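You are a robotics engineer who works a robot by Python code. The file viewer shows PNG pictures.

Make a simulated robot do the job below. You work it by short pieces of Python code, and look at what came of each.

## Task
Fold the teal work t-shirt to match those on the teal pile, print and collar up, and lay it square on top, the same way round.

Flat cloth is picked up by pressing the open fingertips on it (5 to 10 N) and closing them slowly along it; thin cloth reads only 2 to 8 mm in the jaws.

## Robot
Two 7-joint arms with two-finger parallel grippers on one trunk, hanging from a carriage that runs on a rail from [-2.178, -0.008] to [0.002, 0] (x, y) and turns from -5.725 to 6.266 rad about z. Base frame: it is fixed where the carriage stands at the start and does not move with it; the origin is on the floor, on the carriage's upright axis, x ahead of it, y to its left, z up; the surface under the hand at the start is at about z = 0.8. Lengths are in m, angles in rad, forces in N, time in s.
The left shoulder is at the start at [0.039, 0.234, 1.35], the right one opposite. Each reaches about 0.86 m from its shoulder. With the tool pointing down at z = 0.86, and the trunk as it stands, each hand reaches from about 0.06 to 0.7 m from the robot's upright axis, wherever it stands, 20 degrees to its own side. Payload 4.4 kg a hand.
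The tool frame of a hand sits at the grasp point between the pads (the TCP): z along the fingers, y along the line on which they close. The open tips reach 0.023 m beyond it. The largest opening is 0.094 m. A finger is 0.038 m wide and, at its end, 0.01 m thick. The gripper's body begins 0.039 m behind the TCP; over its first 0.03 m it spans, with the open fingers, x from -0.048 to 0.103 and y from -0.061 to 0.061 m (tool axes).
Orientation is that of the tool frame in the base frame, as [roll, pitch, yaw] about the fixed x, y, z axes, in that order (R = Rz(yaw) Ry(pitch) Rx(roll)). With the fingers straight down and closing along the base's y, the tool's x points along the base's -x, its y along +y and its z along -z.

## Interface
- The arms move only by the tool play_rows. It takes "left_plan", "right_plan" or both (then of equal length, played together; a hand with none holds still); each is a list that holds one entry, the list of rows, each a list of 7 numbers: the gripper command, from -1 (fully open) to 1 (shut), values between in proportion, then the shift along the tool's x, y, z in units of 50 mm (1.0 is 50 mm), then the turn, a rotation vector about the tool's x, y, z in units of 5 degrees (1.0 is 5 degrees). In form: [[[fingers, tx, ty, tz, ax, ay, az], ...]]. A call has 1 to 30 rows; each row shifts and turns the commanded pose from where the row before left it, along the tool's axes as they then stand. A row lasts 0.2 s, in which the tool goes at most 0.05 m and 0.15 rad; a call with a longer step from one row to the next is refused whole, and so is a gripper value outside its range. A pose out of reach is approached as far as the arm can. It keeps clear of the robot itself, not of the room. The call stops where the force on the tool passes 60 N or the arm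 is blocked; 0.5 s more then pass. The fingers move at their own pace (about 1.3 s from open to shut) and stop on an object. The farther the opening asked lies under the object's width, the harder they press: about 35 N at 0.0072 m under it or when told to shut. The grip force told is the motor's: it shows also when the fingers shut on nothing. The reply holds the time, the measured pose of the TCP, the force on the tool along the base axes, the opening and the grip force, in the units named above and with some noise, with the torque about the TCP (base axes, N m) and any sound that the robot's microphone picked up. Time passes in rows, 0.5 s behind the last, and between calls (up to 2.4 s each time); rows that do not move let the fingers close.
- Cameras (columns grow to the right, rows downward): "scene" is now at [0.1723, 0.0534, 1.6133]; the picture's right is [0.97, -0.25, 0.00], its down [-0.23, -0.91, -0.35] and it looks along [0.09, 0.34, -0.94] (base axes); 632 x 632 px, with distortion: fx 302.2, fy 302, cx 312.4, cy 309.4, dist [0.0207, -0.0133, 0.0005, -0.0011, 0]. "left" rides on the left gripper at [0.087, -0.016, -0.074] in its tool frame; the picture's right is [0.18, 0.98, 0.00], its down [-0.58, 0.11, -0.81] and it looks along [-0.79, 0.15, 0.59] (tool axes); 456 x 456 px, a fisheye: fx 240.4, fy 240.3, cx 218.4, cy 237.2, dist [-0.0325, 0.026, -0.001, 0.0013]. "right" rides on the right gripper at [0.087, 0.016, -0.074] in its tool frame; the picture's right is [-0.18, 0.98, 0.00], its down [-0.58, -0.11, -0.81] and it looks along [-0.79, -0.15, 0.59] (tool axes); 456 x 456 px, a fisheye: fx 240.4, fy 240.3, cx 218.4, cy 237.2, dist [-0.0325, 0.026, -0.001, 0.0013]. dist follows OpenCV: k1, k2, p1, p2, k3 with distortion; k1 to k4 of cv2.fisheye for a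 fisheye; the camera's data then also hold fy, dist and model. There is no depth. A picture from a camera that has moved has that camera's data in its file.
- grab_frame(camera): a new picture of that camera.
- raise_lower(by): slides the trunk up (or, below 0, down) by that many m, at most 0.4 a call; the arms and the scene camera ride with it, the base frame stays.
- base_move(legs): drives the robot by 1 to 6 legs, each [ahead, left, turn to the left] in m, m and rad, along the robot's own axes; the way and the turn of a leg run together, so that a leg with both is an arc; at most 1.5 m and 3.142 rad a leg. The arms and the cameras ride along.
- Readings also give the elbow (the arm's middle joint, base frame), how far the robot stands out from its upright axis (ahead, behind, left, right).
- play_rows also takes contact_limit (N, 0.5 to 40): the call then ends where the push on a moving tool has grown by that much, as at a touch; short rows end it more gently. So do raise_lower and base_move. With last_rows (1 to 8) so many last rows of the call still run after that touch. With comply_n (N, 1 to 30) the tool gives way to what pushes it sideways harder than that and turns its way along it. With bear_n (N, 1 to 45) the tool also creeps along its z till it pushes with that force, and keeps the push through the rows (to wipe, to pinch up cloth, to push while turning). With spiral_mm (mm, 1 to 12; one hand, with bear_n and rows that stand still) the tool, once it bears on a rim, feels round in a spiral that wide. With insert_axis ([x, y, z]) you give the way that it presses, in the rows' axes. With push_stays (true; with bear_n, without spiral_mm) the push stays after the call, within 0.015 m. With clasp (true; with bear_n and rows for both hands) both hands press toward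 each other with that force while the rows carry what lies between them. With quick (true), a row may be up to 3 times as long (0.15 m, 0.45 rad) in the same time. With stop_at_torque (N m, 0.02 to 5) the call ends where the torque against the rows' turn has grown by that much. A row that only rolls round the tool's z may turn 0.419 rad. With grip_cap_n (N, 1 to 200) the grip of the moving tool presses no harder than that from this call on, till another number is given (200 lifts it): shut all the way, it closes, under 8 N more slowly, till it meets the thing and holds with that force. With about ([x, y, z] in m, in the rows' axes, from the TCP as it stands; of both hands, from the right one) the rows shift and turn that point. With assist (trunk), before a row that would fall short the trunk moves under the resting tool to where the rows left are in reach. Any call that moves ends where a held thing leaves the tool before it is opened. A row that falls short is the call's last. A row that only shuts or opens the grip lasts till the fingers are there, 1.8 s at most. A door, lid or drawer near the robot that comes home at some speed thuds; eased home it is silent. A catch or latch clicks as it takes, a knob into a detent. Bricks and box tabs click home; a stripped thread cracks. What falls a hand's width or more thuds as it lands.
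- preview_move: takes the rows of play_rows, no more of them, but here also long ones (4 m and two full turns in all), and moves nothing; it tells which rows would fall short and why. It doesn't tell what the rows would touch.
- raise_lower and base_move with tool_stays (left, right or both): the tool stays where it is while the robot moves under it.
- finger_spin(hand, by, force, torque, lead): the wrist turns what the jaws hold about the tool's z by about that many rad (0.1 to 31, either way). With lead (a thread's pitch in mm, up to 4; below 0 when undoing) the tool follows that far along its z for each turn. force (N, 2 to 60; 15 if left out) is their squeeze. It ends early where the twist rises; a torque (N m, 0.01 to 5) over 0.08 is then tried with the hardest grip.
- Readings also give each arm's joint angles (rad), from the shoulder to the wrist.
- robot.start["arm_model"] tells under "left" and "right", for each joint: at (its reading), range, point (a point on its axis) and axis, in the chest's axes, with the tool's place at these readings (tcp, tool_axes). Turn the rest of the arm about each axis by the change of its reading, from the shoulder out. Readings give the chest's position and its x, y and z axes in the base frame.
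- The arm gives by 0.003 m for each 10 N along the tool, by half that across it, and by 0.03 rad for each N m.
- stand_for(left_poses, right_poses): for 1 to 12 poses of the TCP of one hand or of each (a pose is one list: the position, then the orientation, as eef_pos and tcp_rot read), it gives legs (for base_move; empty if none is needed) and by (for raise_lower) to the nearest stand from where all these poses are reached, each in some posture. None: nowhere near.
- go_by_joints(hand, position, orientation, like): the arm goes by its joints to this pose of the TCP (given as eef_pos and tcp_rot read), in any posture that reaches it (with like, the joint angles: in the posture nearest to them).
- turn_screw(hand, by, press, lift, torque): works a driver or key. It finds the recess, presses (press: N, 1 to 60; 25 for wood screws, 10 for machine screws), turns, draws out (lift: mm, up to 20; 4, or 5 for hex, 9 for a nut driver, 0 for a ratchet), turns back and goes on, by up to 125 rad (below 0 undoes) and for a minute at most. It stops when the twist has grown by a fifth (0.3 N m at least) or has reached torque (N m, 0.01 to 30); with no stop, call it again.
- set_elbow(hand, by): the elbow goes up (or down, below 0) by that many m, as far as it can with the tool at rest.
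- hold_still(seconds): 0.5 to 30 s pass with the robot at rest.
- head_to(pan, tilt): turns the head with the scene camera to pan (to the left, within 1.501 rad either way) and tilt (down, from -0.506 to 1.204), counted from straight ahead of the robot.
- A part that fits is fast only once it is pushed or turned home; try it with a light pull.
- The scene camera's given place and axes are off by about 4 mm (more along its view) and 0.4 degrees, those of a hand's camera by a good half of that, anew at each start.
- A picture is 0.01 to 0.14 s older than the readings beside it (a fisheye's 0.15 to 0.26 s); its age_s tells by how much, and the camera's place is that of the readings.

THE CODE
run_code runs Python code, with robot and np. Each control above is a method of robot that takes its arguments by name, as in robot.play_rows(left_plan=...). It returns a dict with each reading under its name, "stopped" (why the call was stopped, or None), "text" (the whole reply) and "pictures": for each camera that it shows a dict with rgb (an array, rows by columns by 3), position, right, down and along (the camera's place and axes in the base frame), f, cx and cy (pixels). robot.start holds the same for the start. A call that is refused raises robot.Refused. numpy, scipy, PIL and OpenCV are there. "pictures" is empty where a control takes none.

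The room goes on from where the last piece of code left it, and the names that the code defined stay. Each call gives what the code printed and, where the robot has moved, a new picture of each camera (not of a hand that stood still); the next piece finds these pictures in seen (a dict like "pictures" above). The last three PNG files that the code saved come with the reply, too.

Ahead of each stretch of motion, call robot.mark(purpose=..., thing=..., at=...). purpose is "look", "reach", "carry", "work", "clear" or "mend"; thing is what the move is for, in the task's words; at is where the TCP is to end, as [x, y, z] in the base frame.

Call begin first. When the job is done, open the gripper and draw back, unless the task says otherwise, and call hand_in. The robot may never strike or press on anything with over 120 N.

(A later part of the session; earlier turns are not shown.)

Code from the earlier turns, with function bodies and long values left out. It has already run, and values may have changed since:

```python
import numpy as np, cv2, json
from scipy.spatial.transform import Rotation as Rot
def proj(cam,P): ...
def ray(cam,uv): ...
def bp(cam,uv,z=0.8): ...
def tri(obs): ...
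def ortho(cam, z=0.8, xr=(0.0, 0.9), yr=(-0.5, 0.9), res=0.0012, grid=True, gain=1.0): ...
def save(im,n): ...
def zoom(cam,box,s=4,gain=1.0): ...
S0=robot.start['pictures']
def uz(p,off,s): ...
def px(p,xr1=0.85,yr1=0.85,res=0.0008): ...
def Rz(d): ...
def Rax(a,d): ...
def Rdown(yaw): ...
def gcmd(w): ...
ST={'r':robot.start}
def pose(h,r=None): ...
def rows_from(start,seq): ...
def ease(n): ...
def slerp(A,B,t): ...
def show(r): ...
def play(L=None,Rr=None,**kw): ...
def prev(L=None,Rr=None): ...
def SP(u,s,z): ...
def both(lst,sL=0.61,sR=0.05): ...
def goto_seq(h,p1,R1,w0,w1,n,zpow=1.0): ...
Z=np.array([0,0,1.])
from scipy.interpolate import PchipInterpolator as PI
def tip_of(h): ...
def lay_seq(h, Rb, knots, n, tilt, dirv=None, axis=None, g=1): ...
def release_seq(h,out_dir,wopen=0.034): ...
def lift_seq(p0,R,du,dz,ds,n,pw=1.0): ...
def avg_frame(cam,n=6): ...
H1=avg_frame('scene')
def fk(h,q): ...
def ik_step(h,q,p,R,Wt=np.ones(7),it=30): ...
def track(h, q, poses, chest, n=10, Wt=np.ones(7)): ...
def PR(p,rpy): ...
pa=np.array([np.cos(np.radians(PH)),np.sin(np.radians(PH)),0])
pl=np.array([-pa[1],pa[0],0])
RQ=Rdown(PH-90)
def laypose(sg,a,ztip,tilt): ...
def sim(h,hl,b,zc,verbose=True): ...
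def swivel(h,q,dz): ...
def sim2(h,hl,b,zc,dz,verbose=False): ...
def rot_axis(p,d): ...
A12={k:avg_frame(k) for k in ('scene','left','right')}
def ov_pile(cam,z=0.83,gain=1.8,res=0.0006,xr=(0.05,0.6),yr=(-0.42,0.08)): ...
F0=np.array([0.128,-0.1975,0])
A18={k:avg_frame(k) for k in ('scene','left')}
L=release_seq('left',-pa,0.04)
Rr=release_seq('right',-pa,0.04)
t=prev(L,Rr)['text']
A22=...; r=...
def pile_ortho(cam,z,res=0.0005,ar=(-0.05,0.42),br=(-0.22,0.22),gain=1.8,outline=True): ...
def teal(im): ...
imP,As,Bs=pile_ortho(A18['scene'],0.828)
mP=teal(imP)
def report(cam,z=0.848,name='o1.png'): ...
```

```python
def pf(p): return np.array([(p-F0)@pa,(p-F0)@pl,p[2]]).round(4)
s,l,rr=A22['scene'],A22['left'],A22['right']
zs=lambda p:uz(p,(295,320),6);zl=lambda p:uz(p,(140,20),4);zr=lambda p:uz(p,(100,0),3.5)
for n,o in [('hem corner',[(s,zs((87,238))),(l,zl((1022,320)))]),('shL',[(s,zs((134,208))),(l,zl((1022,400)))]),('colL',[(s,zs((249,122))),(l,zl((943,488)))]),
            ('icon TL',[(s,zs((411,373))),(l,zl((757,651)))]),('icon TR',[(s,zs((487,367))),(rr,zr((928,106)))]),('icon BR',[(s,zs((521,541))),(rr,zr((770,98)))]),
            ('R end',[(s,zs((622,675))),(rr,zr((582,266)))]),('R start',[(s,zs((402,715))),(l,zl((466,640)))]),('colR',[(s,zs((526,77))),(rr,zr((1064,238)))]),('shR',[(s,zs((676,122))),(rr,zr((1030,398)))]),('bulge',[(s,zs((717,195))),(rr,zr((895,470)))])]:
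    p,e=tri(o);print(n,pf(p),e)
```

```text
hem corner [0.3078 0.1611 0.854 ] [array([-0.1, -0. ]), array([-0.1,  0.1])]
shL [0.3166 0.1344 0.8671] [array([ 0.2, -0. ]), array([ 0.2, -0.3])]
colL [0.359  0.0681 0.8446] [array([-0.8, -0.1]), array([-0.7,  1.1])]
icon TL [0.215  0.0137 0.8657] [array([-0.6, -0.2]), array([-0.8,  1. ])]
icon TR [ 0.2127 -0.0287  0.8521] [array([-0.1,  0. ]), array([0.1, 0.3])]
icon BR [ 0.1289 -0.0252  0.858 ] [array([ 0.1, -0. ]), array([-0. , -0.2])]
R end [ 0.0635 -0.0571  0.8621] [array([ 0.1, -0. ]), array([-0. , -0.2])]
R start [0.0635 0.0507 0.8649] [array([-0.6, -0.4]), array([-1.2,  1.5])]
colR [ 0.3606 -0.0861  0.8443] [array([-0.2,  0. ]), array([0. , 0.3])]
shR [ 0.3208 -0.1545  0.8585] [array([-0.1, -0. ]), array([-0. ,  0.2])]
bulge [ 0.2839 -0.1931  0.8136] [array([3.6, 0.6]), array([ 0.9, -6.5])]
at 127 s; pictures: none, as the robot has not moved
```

```python
def PP(a,b,ztip,R=None):
    R=RQ if R is None else R
    return F0+pa*a+pl*b+Z*ztip-0.023*R[:,2],R
cp=np.array(ST['r']['chest position']);c2=(cp,-0.9)
wpR=[PP(0.13,-0.14,0.915),PP(0.26,-0.187,0.885),PP(0.26,-0.187,0.83),PP(0.26,-0.145,0.837),PP(0.26,-0.17,0.84),PP(0.25,-0.15,0.95)]
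wpL=[PP(0.13,0.14,0.915),PP(0.2875,0.19,0.885),PP(0.2875,0.19,0.83),PP(0.2875,0.145,0.837),PP(0.2875,0.18,0.84),PP(0.28,0.2,0.95)]
for hand,wp in (('right',wpR),('left',wpL)):
    for (q,el,e),(p,R) in zip(track(hand,ST['r'][hand+'_joint angles'],wp,c2,12),wp): print(hand,p.round(3),q.round(2),el.round(3),round(e,3))
print(Rot.from_matrix(RQ).as_euler('xyz'))
# wall position from pictures
for nm,cam,pts in [('scene',A22['scene'],[(424,250),(437,320),(452,400)]),('S0right',S0['right'],[(5,185),(30,215),(55,240)])]:
    print(nm,bp(cam,pts,0.80))
save(ortho(A22['right'],0.80,(0.05,0.85),(-0.55,-0.25),0.0008,gain=2.0),'o1.png')
save(zoom(A18['scene'],(350,190,480,340),7,1.8),'z1.png')
```

```text
right [ 0.276 -0.319  0.938] [-0.3   0.35 -0.11  1.78  0.3  -1.44  1.59] [-0.041 -0.358  1.173] 0.0
right [ 0.411 -0.348  0.908] [ 0.1   0.32 -0.15  1.29  0.34 -1.36  1.47] [ 0.099 -0.348  1.168] 0.0
right [ 0.411 -0.348  0.853] [ 0.16  0.28 -0.17  1.04  0.32 -1.17  1.42] [ 0.122 -0.333  1.168] 0.0
right [ 0.405 -0.306  0.86 ] [ 0.12  0.23 -0.19  1.13  0.27 -1.22  1.5 ] [ 0.109 -0.316  1.161] 0.0
right [ 0.408 -0.331  0.863] [ 0.14  0.26 -0.18  1.11  0.3  -1.22  1.46] [ 0.113 -0.329  1.165] 0.0
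right [ 0.396 -0.313  0.973] [ 0.02  0.31 -0.15  1.6   0.31 -1.58  1.57] [ 0.072 -0.346  1.163] 0.0
left [ 0.238 -0.041  0.938] [ 0.3   0.18 -1.38  1.58  0.33 -1.46 -0.08] [0.159 0.269 1.165] 0.0
left [0.387 0.029 0.908] [ 0.48  0.22 -1.26  1.26  0.55 -1.26 -0.38] [0.224 0.283 1.195] 0.0
left [0.387 0.029 0.853] [ 0.47  0.13 -1.27  1.    0.55 -1.09 -0.46] [0.219 0.249 1.189] 0.0
left [ 0.393 -0.015  0.86 ] [ 0.49  0.02 -1.28  0.9   0.54 -1.1  -0.45] [0.227 0.208 1.194] 0.0
left [0.389 0.019 0.863] [ 0.47  0.12 -1.27  1.02  0.55 -1.12 -0.44] [0.222 0.247 1.19 ] 0.0
left [0.379 0.038 0.973] [ 0.5   0.32 -1.24  1.54  0.57 -1.44 -0.31] [0.226 0.319 1.204] 0.0
[3.1416 0.     1.7052]
scene [[ 0.8316 -0.4367  0.8   ]
 [ 0.5514 -0.4387  0.8   ]
 [ 0.2871 -0.4405  0.8   ]]
S0right [[ 0.5303 -0.4554  0.8   ]
 [ 0.634  -0.4626  0.8   ]
 [ 0.74   -0.4618  0.8   ]]
at 127 s; pictures: o1.png, z1.png
```

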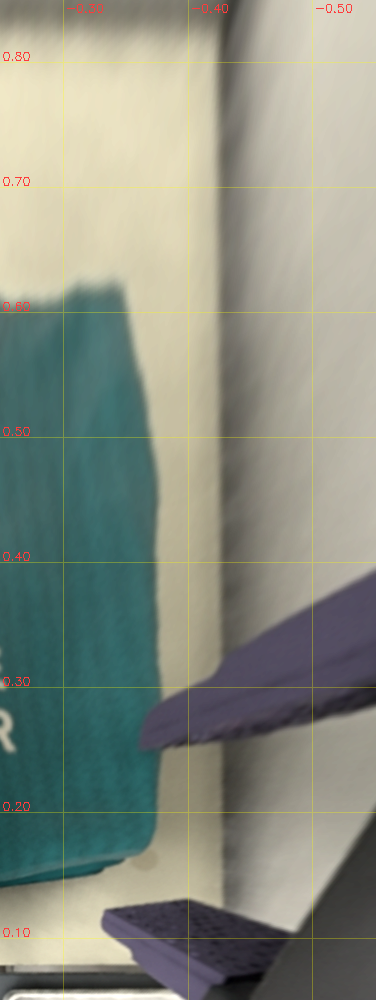

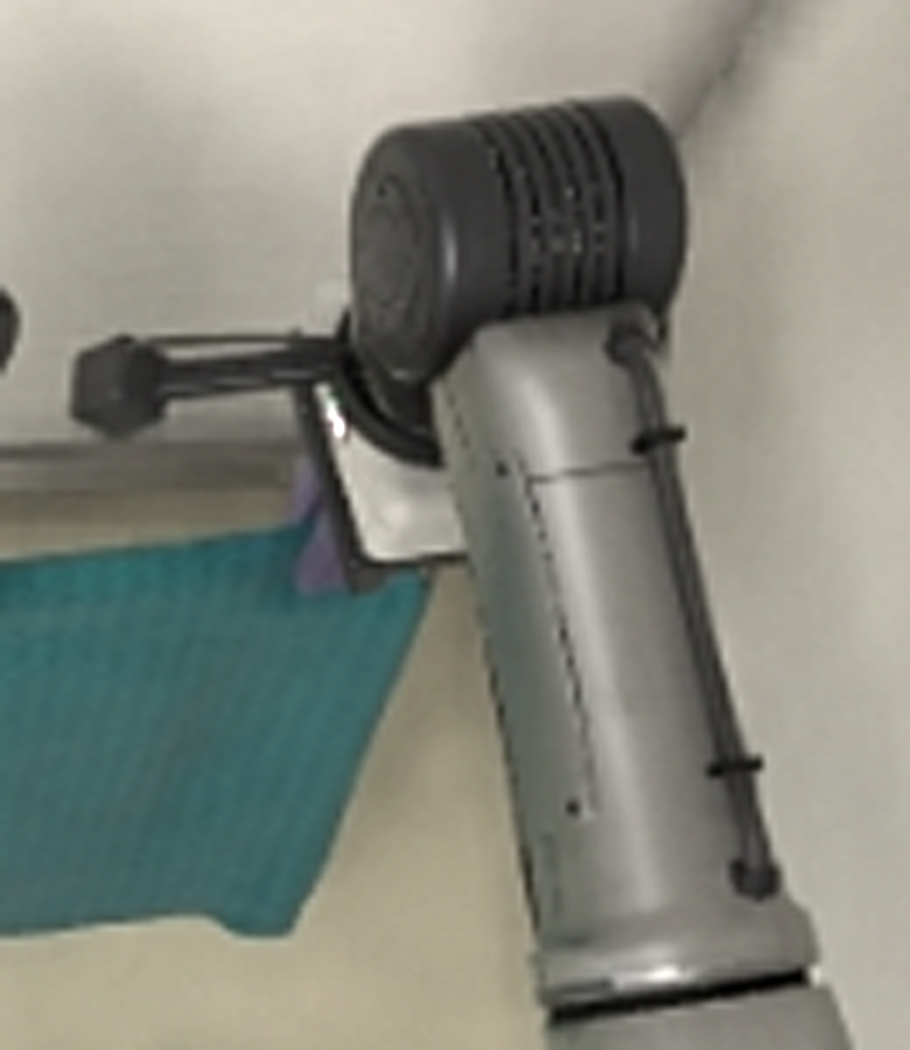

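```python
Ls=[]
for cam,pts in [(A18['scene'],[(500,130),(560,34)]),(H1,[(60,150),(20,88)]),(A12['scene'],[(520,105),(570,30)])]:
    img=cv2.GaussianBlur(cam['rgb'].astype(np.float32).mean(2),(0,0),1.5)
    for (u,v) in pts:
        row=img[v,max(0,u-15):u+15];uu=max(0,u-15)+np.argmin(row)
        D=ray(cam,(uu,v))[0];c=cam['position']
        print((uu,v),[round(float(c[1]+(X-c[0])*D[1]/D[0]),3) for X in (0.85,0.86,0.87)])
for dz in (0,-0.008,-0.014):
    q=swivel('right',ST['r']['right_joint angles'],dz) if dz else ST['r']['right_joint angles']
    wp=[PP(0.1,-0.09,0.915),PP(0.21,-0.13,0.91),PP(0.26,-0.187,0.875),PP(0.26,-0.187,0.83),PP(0.26,-0.145,0.837),PP(0.26,-0.17,0.84),PP(0.26,-0.13,0.95)]
    print(dz,(Rz(-0.9)@fk('right',q)[2][3]+cp).round(3),[round(float(x[1][1]),3) for x in track('right',q,wp,c2,12)])
```

```text
(np.int64(495), 130) [-0.439, -0.446, -0.452]
(np.int64(553), 34) [-0.438, -0.445, -0.452]
(np.int64(57), 150) [-0.437, -0.442, -0.448]
(np.int64(17), 88) [-0.439, -0.444, -0.45]
(np.int64(520), 105) [-0.441, -0.448, -0.455]
(np.int64(566), 30) [-0.439, -0.445, -0.452]
0 [-0.221 -0.329  1.262] [-0.321, -0.324, -0.336, -0.325, -0.307, -0.32, -0.32]
-0.008 [-0.227 -0.277  1.254] [-0.25, -0.267, -0.294, -0.292, -0.269, -0.283, -0.265]
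-0.014 [-0.224 -0.236  1.248] [-0.204, -0.23, -0.266, -0.27, -0.244, -0.259, -0.229]
at 127 s; pictures: none, as the robot has not moved
```

```python
def spline_seq(h,wps,n,w0,w1,Rend):
    p0,Ra=pose(h);t0=p0+0.023*Ra[:,2]
    k=np.array([t0]+[F0+pa*a+pl*b+Z*z for a,b,z in wps])
    d=np.r_[0,np.cumsum(np.linalg.norm(np.diff(k,axis=0),axis=1))];d/=d[-1];f=PI(d,k);out=[]
    for t in ease(n):
        R=slerp(Ra,Rend,min(1,t*1.4));out.append((f(t)-0.023*R[:,2],R,gcmd(w0+(w1-w0)*min(1,t*1.5))))
    return out
WL,WR=0.022,0.058
L=spline_seq('left',[(0.12,0.135,0.912),(0.25,0.183,0.895),(0.2875,0.191,0.865),(0.2875,0.191,0.832)],16,0.052,WL,RQ)
Rr=spline_seq('right',[(0.10,-0.095,0.915),(0.21,-0.135,0.908),(0.257,-0.187,0.875),(0.26,-0.190,0.832)],16,0.052,WR,RQ)
print([round(float(x[1][1]),3) for x in track('right',ST['r']['right_joint angles'],[(p,R) for p,R,g in Rr],c2,2)])
t=prev(L,Rr)['text'];print(t)
if 'every row' in t:
    robot.mark(purpose='reach',thing='teal work t-shirt, sides at the collar end',at=[float(v) for v in L[-1][0]])
    r=play(L,Rr);show(r);print(r['stands out'])
    A23={k:avg_frame(k,4) for k in ('scene','left','right')}
    save(zoom(A23['left'],(60,60,400,280),3.5,2.0),'z2.png')
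    save(zoom(A23['right'],(60,20,400,280),3.5,2.4),'z3.png')
```

```text
[-0.328, -0.326, -0.324, -0.323, -0.323, -0.323, -0.325, -0.327, -0.329, -0.331, -0.335, -0.339, -0.339, -0.336, -0.332, -0.329]
every row is in reach
stopped None
clock 130.3
left_eef_pos [0.3869, 0.0302, 0.8562]
left_tcp_rot [3.136, -0.002, 1.702]
left_ft_force [-0.2, 0.0, 0.7]
left_grip_width 0.022
left_gripper_force 0.2
left_joint angles [0.476, 0.143, -1.3, 1.026, 0.557, -1.098, -0.435]
left_elbow [0.222, 0.255, 1.19]
right_eef_pos [0.4112, -0.35, 0.8543]
right_tcp_rot [3.14, -0.005, 1.707]
right_ft_force [-1.1, 0.7, 0.5]
right_grip_width 0.0584
right_gripper_force 0.0
right_joint angles [0.159, 0.262, -0.129, 1.042, 0.305, -1.185, 1.389]
right_elbow [0.121, -0.329, 1.166]
robot x, y, heading [-0.0004, 0.0013, -0.017]
chest position [-0.0014, 0.0001, 1.5194]
[0.47, 0.09, 0.34, 0.39]
at 130 s; pictures: scene, right, left, z2.png, z3.png
```

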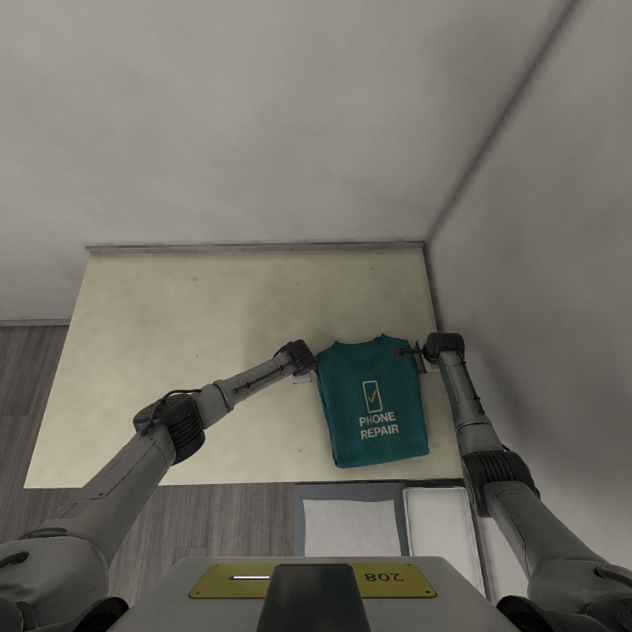

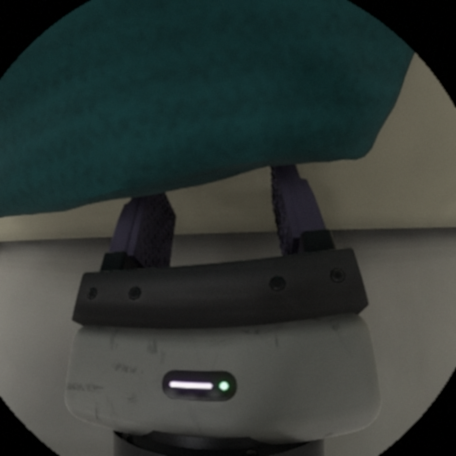

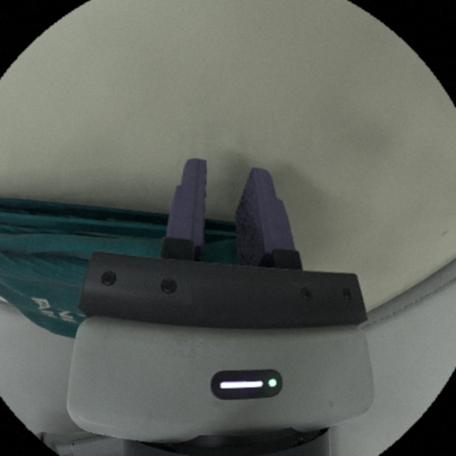

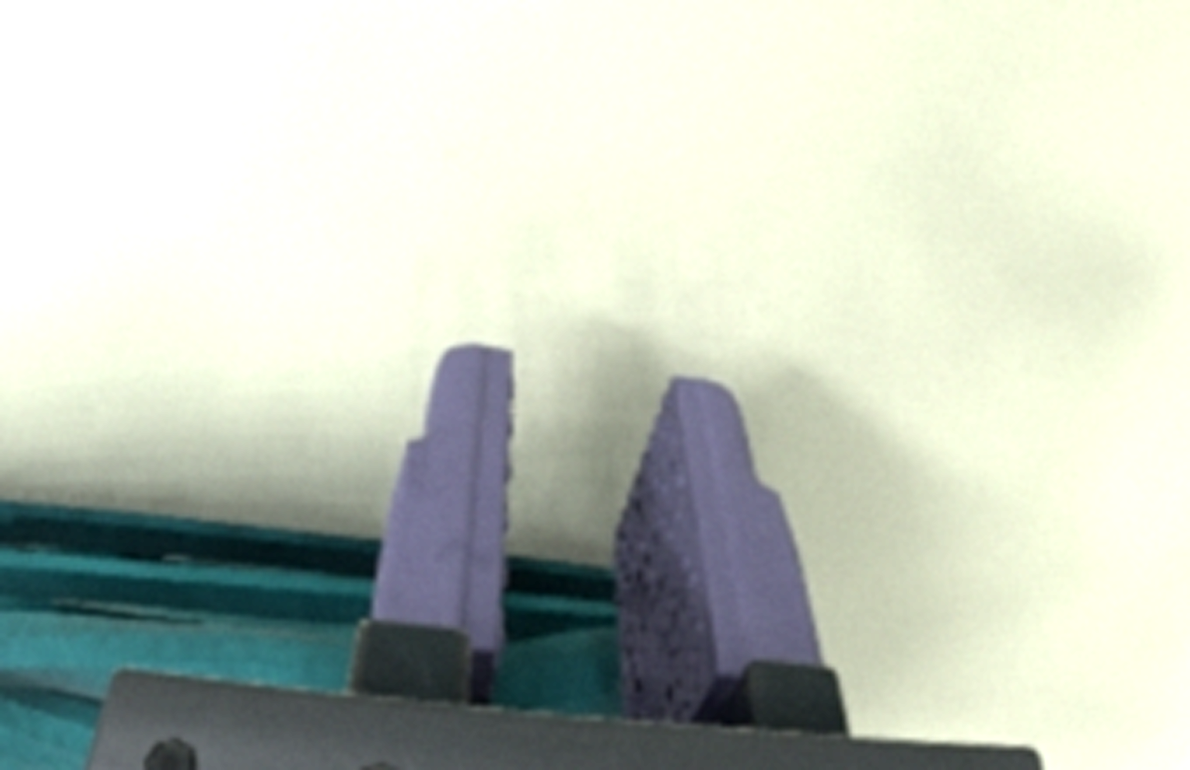

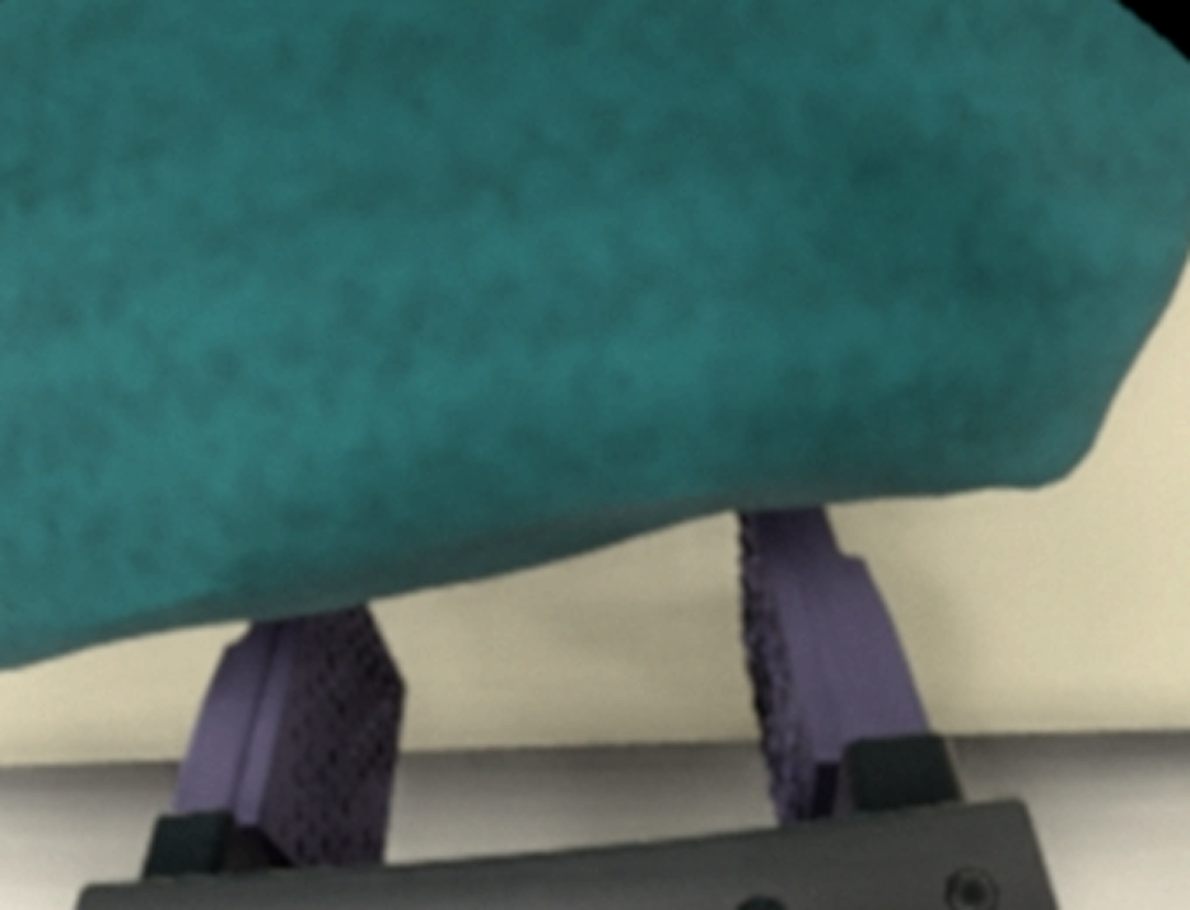

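```python
prof=[(0.183,0.832),(0.174,0.833),(0.165,0.835),(0.157,0.837),(0.150,0.837),(0.145,0.837)]
L=[(*PP(0.2875,b-0.001,z),gcmd(WL)) for b,z in prof];Rr=[(*PP(0.26,-b+0.001,z),gcmd(WR)) for b,z in prof]
t=prev(L,Rr)['text'];print(t)
if 'every row' in t:
    robot.mark(purpose='work',thing='teal work t-shirt, square the sides',at=[float(v) for v in L[-1][0]])
    r=play(L,Rr,contact_limit=6);show(r)
    A24={k:avg_frame(k,4) for k in ('scene','left','right')}
    report(A24['scene'],0.853)
```

```text
every row is in reach
stopped stopped in row 5 (left hand): the force on the tool changed by as much as was asked; the commanded pose now lies on the row's line, as far along as the tool got
clock 132.5
left_eef_pos [0.3923, -0.0032, 0.8598]
left_tcp_rot [-3.14, -0.003, 1.71]
left_ft_force [-1.0, 0.2, 0.4]
left_grip_width 0.022
left_gripper_force 0.0
left_joint angles [0.496, 0.056, -1.293, 0.937, 0.557, -1.105, -0.433]
left_elbow [0.228, 0.221, 1.193]
right_eef_pos [0.4074, -0.3192, 0.8596]
right_tcp_rot [-3.135, 0.003, 1.707]
right_ft_force [-1.1, 0.4, 1.0]
right_grip_width 0.0584
right_gripper_force 0.0
right_joint angles [0.133, 0.225, -0.148, 1.114, 0.251, -1.232, 1.454]
right_elbow [0.112, -0.315, 1.16]
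robot x, y, heading [-0.0004, 0.0013, -0.017]
chest position [-0.0013, -0.0, 1.5193]
0.03 shirt 0.137 -0.129 pile 0.135 -0.136
0.08 shirt 0.137 -0.134 pile 0.133 -0.135
0.13 shirt 0.143 -0.138 pile 0.134 -0.135
0.18 shirt 0.146 -0.145 pile 0.135 -0.136
0.23 shirt 0.144 -0.143 pile 0.137 -0.139
0.26 shirt 0.124 -0.186 pile 0.138 -0.14
0.29 shirt 0.103 -0.066 pile 0.138 -0.141
0.305 shirt 0.1 -0.139 pile 0.138 -0.141
0.315 shirt 0.097 -0.14 pile 0.136 -0.137
area 0.08489825 0.08472025 IoU 0.8708421456086606
at 133 s; pictures: scene, right, left, o1.png
```

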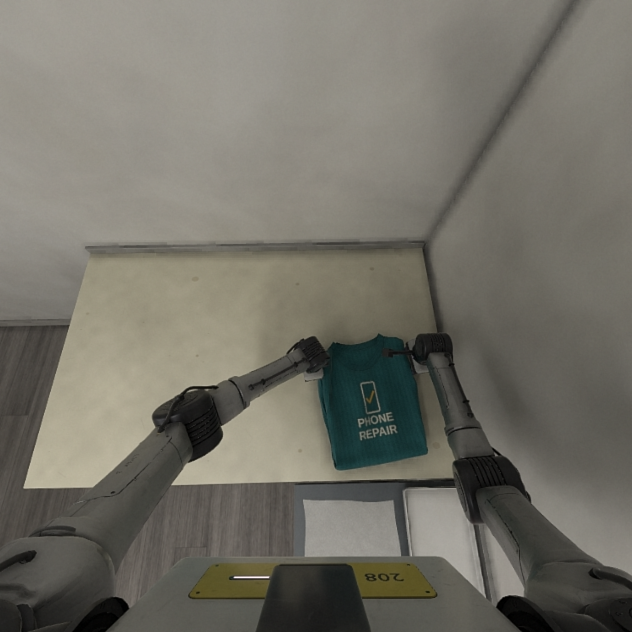

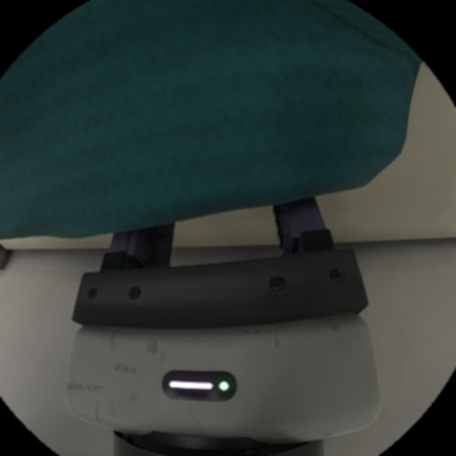

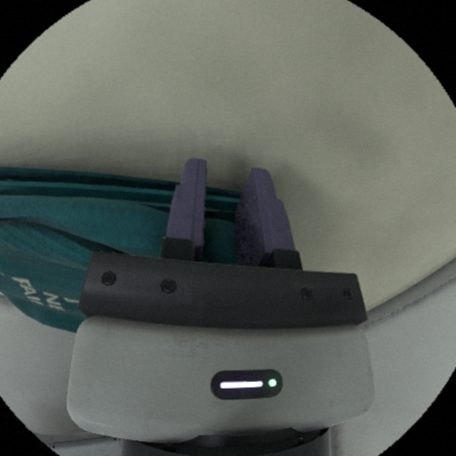

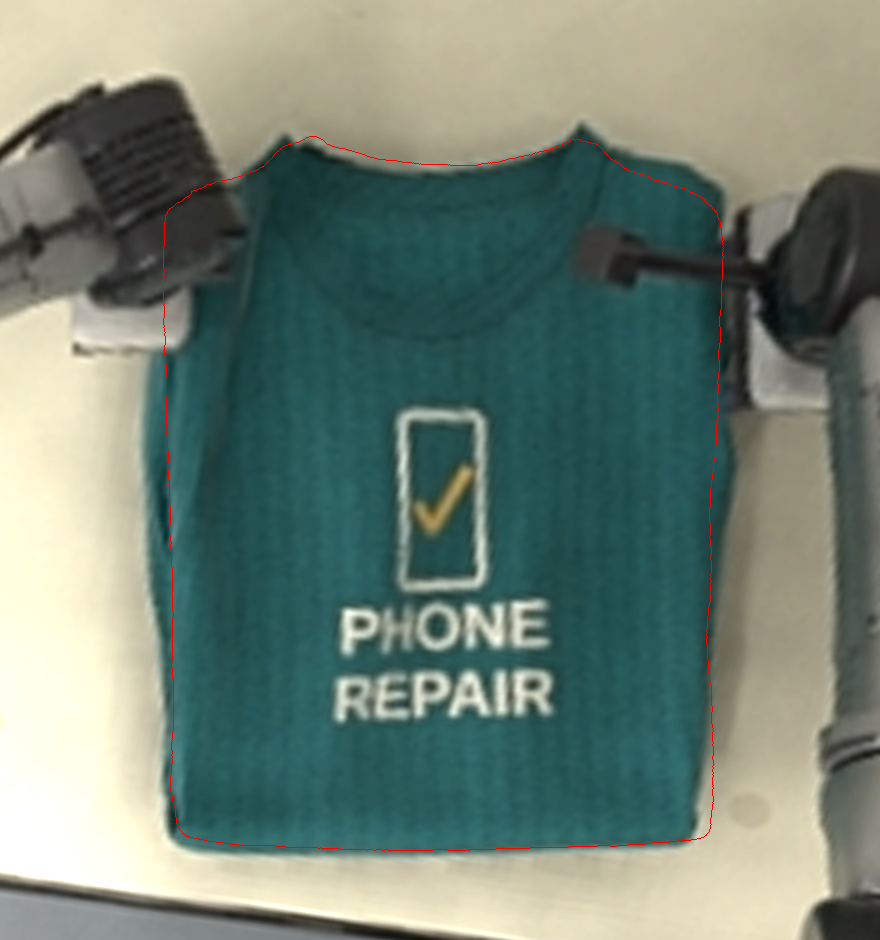

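```python
print(pf(pose('left')[0]),pf(pose('right')[0]))
ims=[]
for cam in (A23['left'],A24['left']):
    im,_,_=pile_ortho(cam,0.803,res=0.0004,ar=(0.0,0.36),br=(0.06,0.22),gain=2.0)
    for b in (0.12,0.14,0.16): cv2.line(im,(int((0.22-b)/0.0004),0),(int((0.22-b)/0.0004),900),(255,0,0),1)
    ims.append(im)
save(np.hstack(ims),'z1.png')
save(np.hstack([zoom(A23['scene'],(305,325,440,480),5,2.0),zoom(A24['scene'],(305,325,440,480),5,2.0)]),'z2.png')
save(zoom(A24['left'],(0,130,320,350),3.5,2.0),'z3.png')
```

```text
[0.288  0.1571 0.8598] [ 0.2606 -0.158   0.8596]
at 133 s; pictures: z1.png, z2.png, z3.png
```

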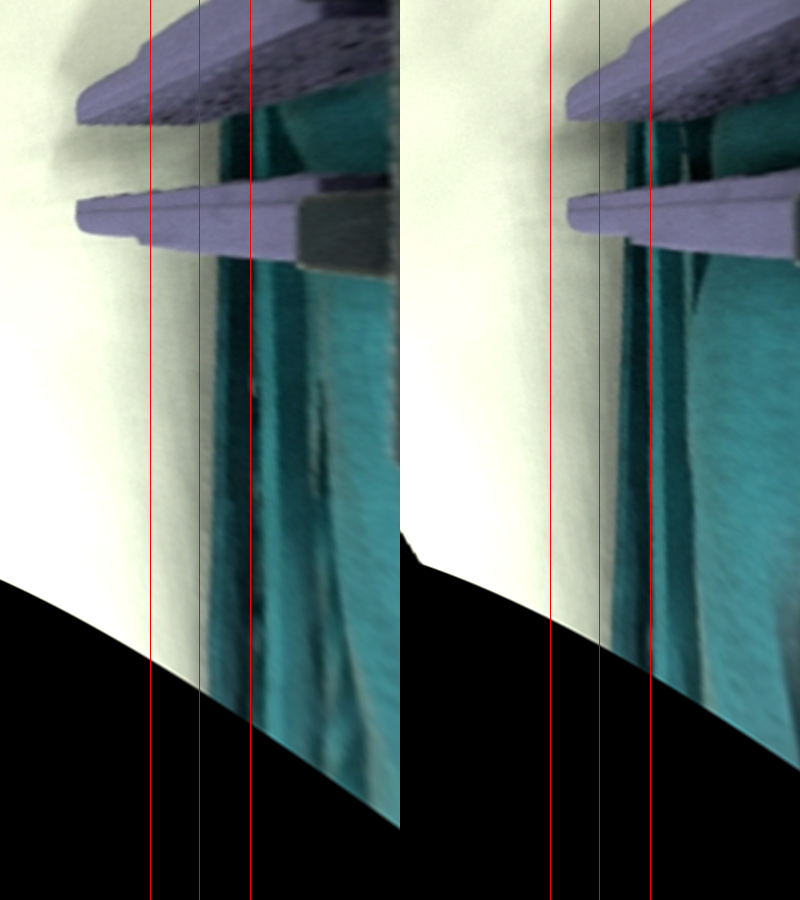

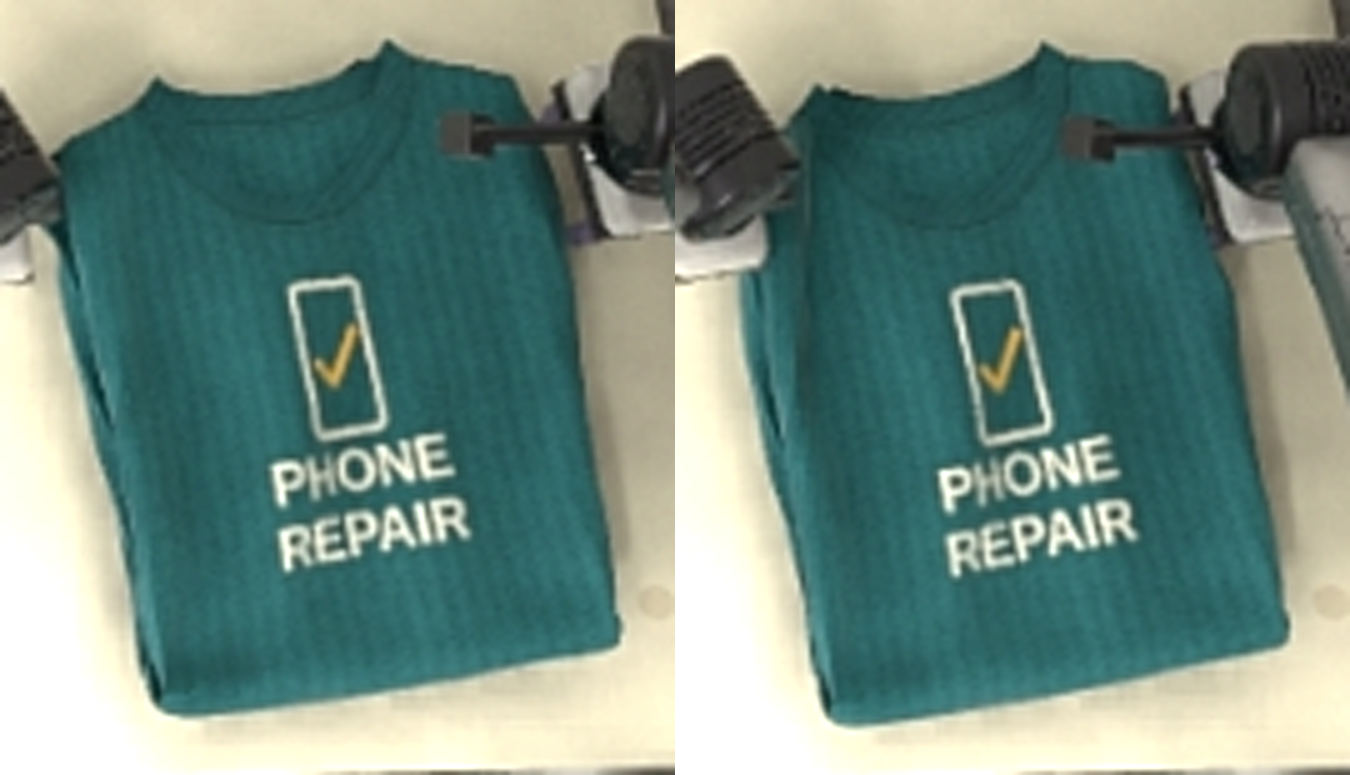

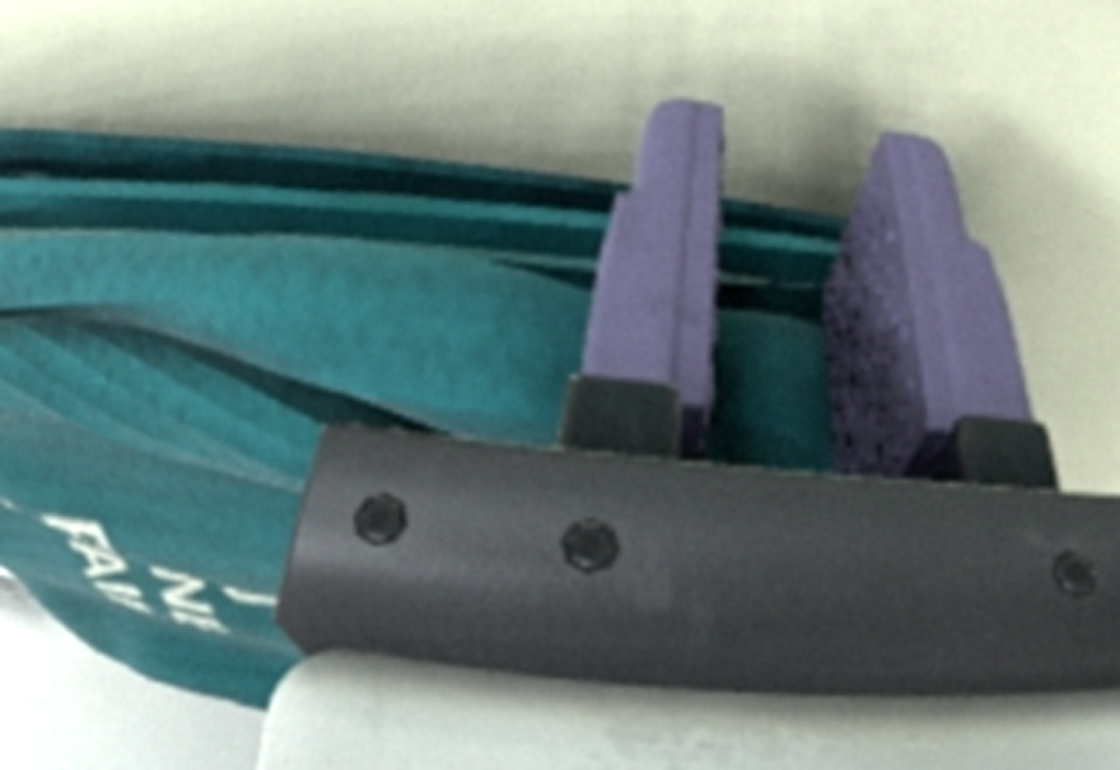

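```python
L=[(*PP(0.288,b,z),gcmd(WL)) for b,z in [(0.162,0.837),(0.170,0.838),(0.181,0.843),(0.193,0.856),(0.204,0.876),(0.213,0.896),(0.220,0.908)]]
Rr=[(*PP(0.2606,-b,z),gcmd(WR)) for b,z in [(0.162,0.837),(0.169,0.838),(0.177,0.843),(0.183,0.856),(0.184,0.876),(0.178,0.896),(0.170,0.908)]]
print([round(float(x[1][1]),3) for x in track('right',ST['r']['right_joint angles'],[(p,R) for p,R,g in Rr],c2,2)])
t=prev(L,Rr)['text'];print(t)
if 'every row' in t:
    robot.mark(purpose='clear',thing='teal work t-shirt on the pile',at=[float(v) for v in L[-1][0]])
    r=play(L,Rr);show(r)
    A25={k:avg_frame(k,6) for k in ('scene','left','right')}
    report(A25['scene'],0.853)
    save(zoom(A25['left'],(0,110,340,350),3.5,2.0),'z3.png')
```

```text
[-0.317, -0.321, -0.326, -0.331, -0.337, -0.338, -0.337]
every row is in reach
stopped None
clock 134.5
left_eef_pos [0.3844, 0.0601, 0.9313]
left_tcp_rot [-3.138, 0.007, 1.702]
left_ft_force [-0.8, -1.3, -2.2]
left_grip_width 0.022
left_gripper_force 0.1
left_joint angles [0.482, 0.328, -1.255, 1.417, 0.585, -1.309, -0.372]
left_elbow [0.221, 0.323, 1.201]
right_eef_pos [0.4078, -0.332, 0.9312]
right_tcp_rot [3.14, -0.004, 1.707]
right_ft_force [-1.1, -0.4, -0.2]
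right_grip_width 0.0584
right_gripper_force 0.2
right_joint angles [0.065, 0.279, -0.103, 1.41, 0.288, -1.452, 1.473]
right_elbow [0.088, -0.336, 1.161]
robot x, y, heading [-0.0004, 0.0013, -0.017]
chest position [-0.0014, -0.0, 1.5194]
0.03 shirt 0.136 -0.129 pile 0.135 -0.136
0.08 shirt 0.137 -0.134 pile 0.133 -0.135
0.13 shirt 0.145 -0.139 pile 0.134 -0.135
0.18 shirt 0.148 -0.147 pile 0.135 -0.136
0.23 shirt 0.153 -0.148 pile 0.137 -0.139
0.26 shirt 0.153 -0.148 pile 0.138 -0.14
0.29 shirt 0.152 -0.142 pile 0.138 -0.141
0.305 shirt 0.151 -0.106 pile 0.138 -0.141
0.315 shirt 0.136 -0.108 pile 0.136 -0.137
area 0.089322 0.08472025 IoU 0.8843133805199551
at 134 s; pictures: scene, right, left, o1.png, z3.png
```

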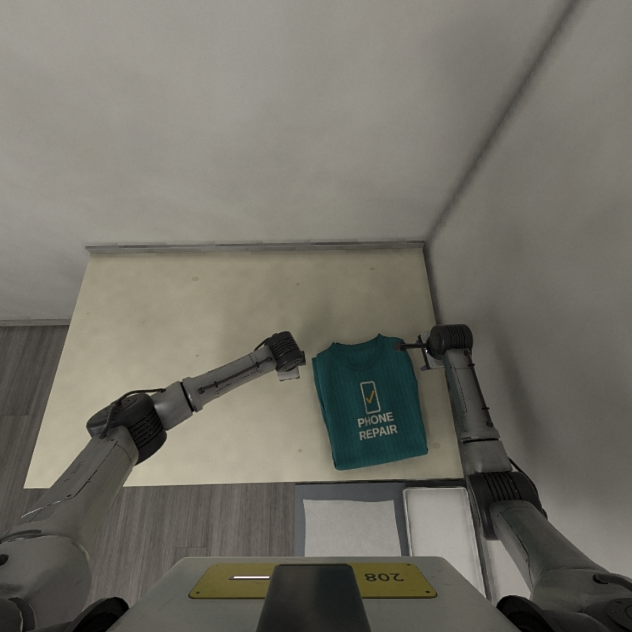

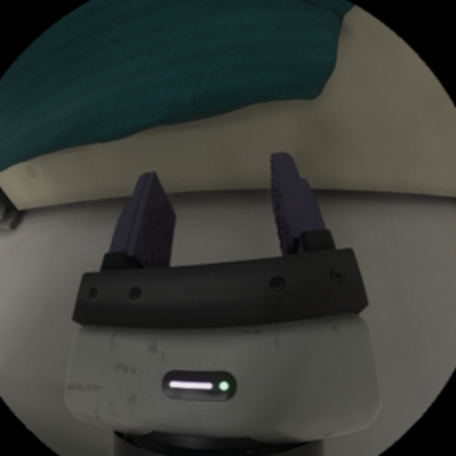

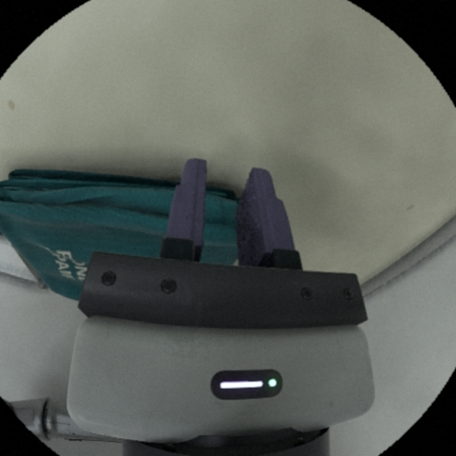

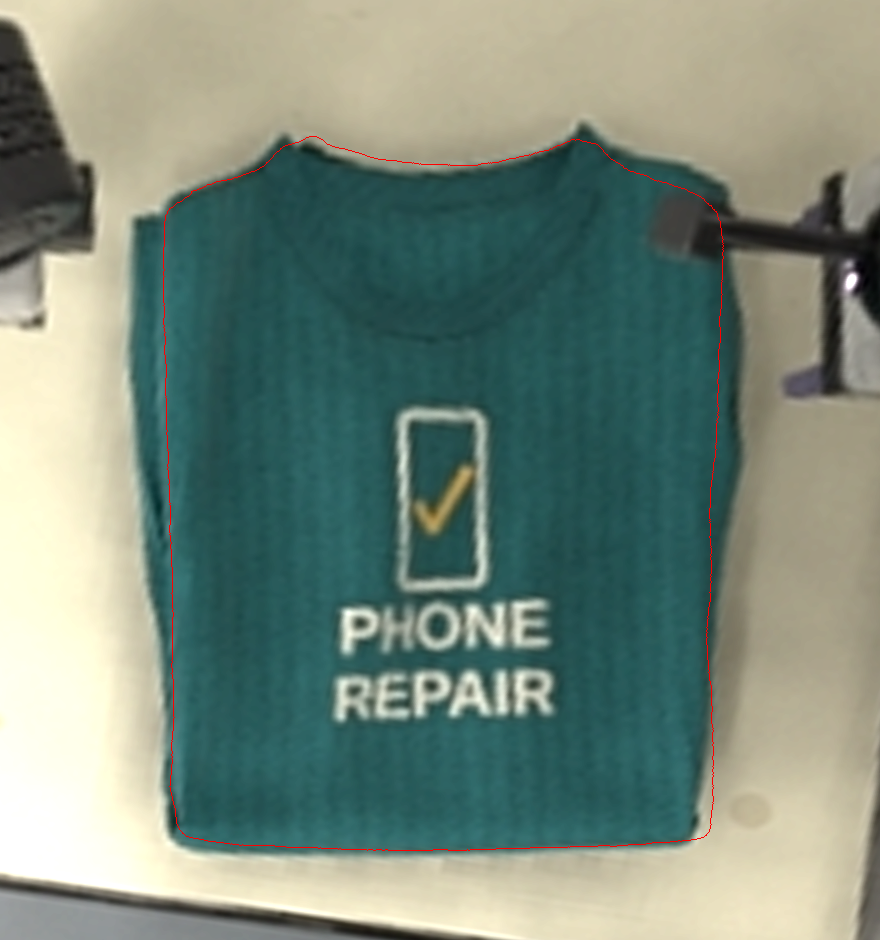

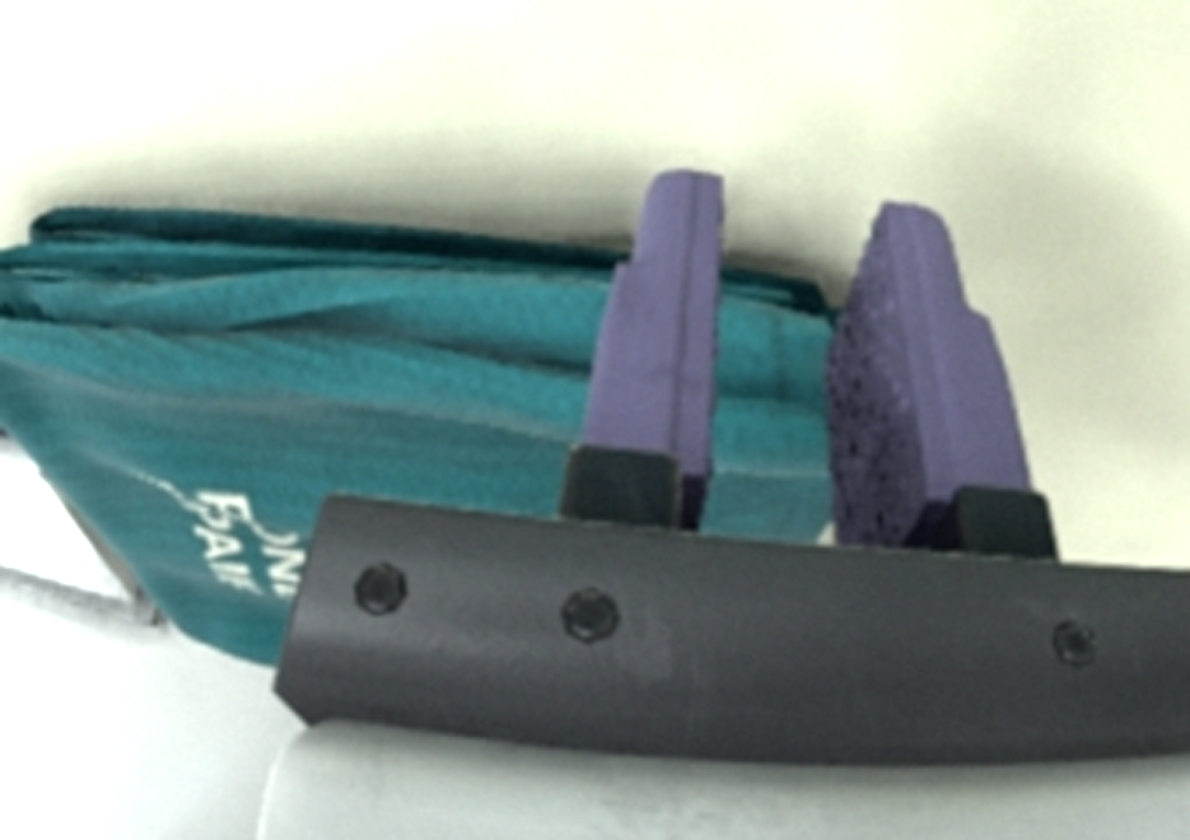

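```python
cam=A25['left']
def on_b(cam,uv,b):
    D=ray(cam,uv)[0];c=cam['position'];t=(b-(c-F0)@pl)/(D@pl);return pf(c+D*t)
for nm,p in [('ridge@fingers',(770,472)),('ridge mid',(560,445)),('ridge near',(300,398)),('gap',(770,400)),('tube low',(770,305))]:
    print(nm,[on_b(cam,uz(p,(0,110),3.5),b).tolist() for b in (0.15,0.135,0.12,0.105)])
save(zoom(A25['scene'],(300,325,440,480),6,2.0),'z1.png')
save(zoom(A25['right'],(0,0,380,200),3,2.4),'z2.png')
```

```text
ridge@fingers [[0.3029, 0.15, 0.8947], [0.3057, 0.135, 0.8843], [0.3085, 0.12, 0.874], [0.3113, 0.105, 0.8636]]
ridge mid [[0.2537, 0.15, 0.8936], [0.2519, 0.135, 0.8831], [0.2501, 0.12, 0.8726], [0.2483, 0.105, 0.8622]]
ridge near [[0.1858, 0.15, 0.8885], [0.1776, 0.135, 0.8776], [0.1694, 0.12, 0.8666], [0.1612, 0.105, 0.8556]]
gap [[0.3029, 0.15, 0.8731], [0.3057, 0.135, 0.8607], [0.3085, 0.12, 0.8483], [0.3113, 0.105, 0.8359]]
tube low [[0.3029, 0.15, 0.8394], [0.3057, 0.135, 0.8239], [0.3085, 0.12, 0.8083], [0.3113, 0.105, 0.7927]]
at 134 s; pictures: z1.png, z2.png
```

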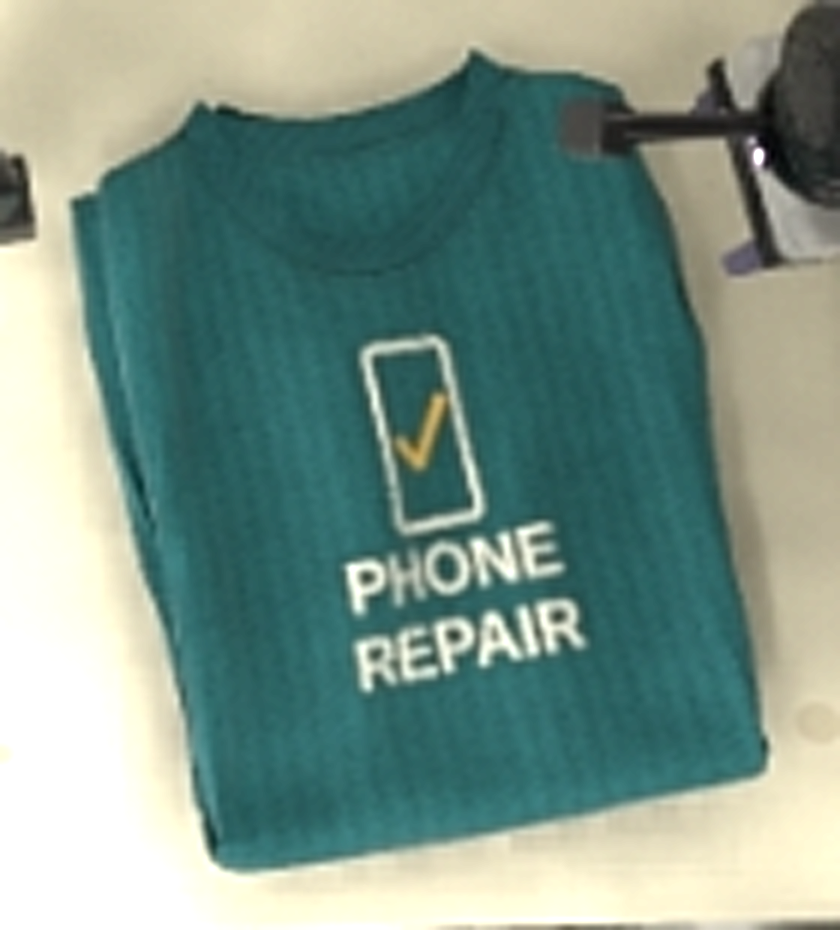

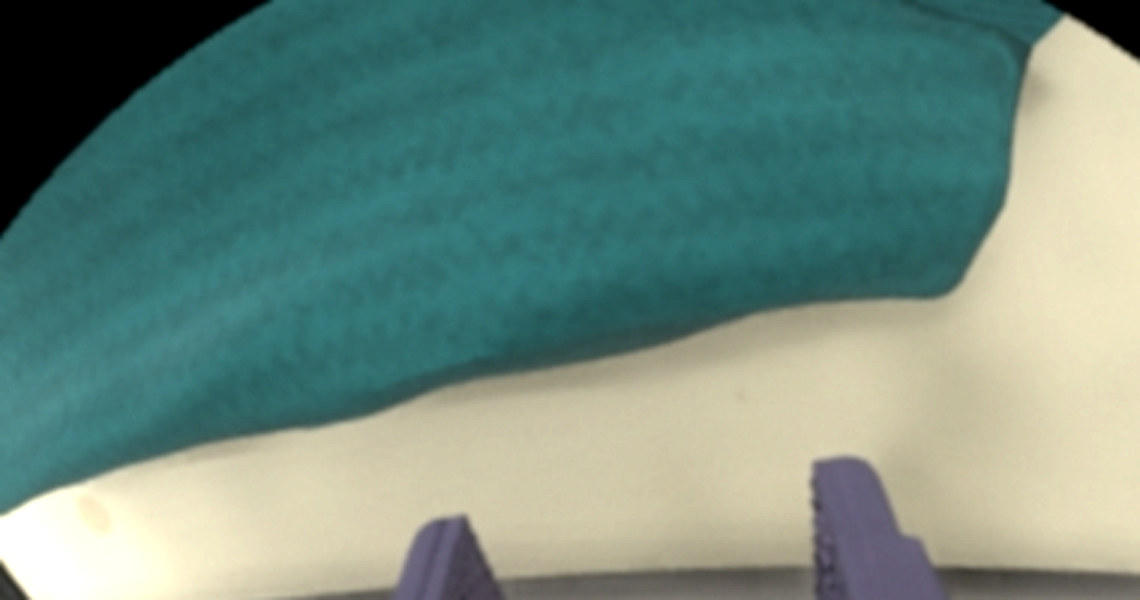

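```python
L=goto_seq('left',PP(0.29,0.28,1.0)[0],RQ,WL,0.094,8);Rr=goto_seq('right',PP(0.33,-0.145,1.0)[0],RQ,WR,0.094,8)
o=track('right',ST['r']['right_joint angles'],[(p,R) for p,R,g in Rr],c2,2);print([round(float(x[1][1]),3) for x in o])
t=prev(L,Rr)['text'];print(t)
if 'every row' in t and min(x[1][1] for x in o)>-0.35:
    robot.mark(purpose='clear',thing='teal work t-shirt on the pile',at=[float(v) for v in L[-1][0]])
    r=play(L,Rr);show(r)
    A26={k:avg_frame(k,6) for k in ('scene','left','right')}
    report(A26['scene'],0.853)
    save(zoom(A26['left'],(0,60,340,350),3,2.0),'z3.png')
```

```text
[-0.335, -0.334, -0.332, -0.33, -0.327, -0.325, -0.323, -0.322]
every row is in reach
stopped None
clock 136.6
left_eef_pos [0.378, 0.1188, 1.0233]
left_tcp_rot [3.142, 0.002, 1.707]
left_ft_force [-1.4, -0.5, -1.2]
left_grip_width 0.0934
left_gripper_force 0.1
left_joint angles [0.506, 0.545, -1.189, 1.792, 0.668, -1.499, -0.321]
left_elbow [0.218, 0.4, 1.232]
right_eef_pos [0.475, -0.2959, 1.0231]
right_tcp_rot [3.138, 0.002, 1.698]
right_ft_force [-0.5, 0.0, -0.8]
right_grip_width 0.0938
right_gripper_force 0.1
right_joint angles [0.236, 0.243, -0.145, 1.499, 0.269, -1.696, 1.552]
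right_elbow [0.149, -0.323, 1.173]
robot x, y, heading [-0.0004, 0.0013, -0.017]
chest position [-0.0014, 0.0002, 1.5202]
0.03 shirt 0.137 -0.129 pile 0.135 -0.136
0.08 shirt 0.137 -0.134 pile 0.133 -0.135
0.13 shirt 0.145 -0.138 pile 0.134 -0.135
0.18 shirt 0.149 -0.147 pile 0.135 -0.136
0.23 shirt 0.154 -0.147 pile 0.137 -0.139
0.26 shirt 0.153 -0.148 pile 0.138 -0.14
0.29 shirt 0.153 -0.143 pile 0.138 -0.141
0.305 shirt 0.152 -0.142 pile 0.138 -0.141
0.315 shirt 0.137 -0.142 pile 0.136 -0.137
area 0.09027299999999999 0.08472025 IoU 0.8946557819004672
at 137 s; pictures: scene, right, left, o1.png, z3.png
```

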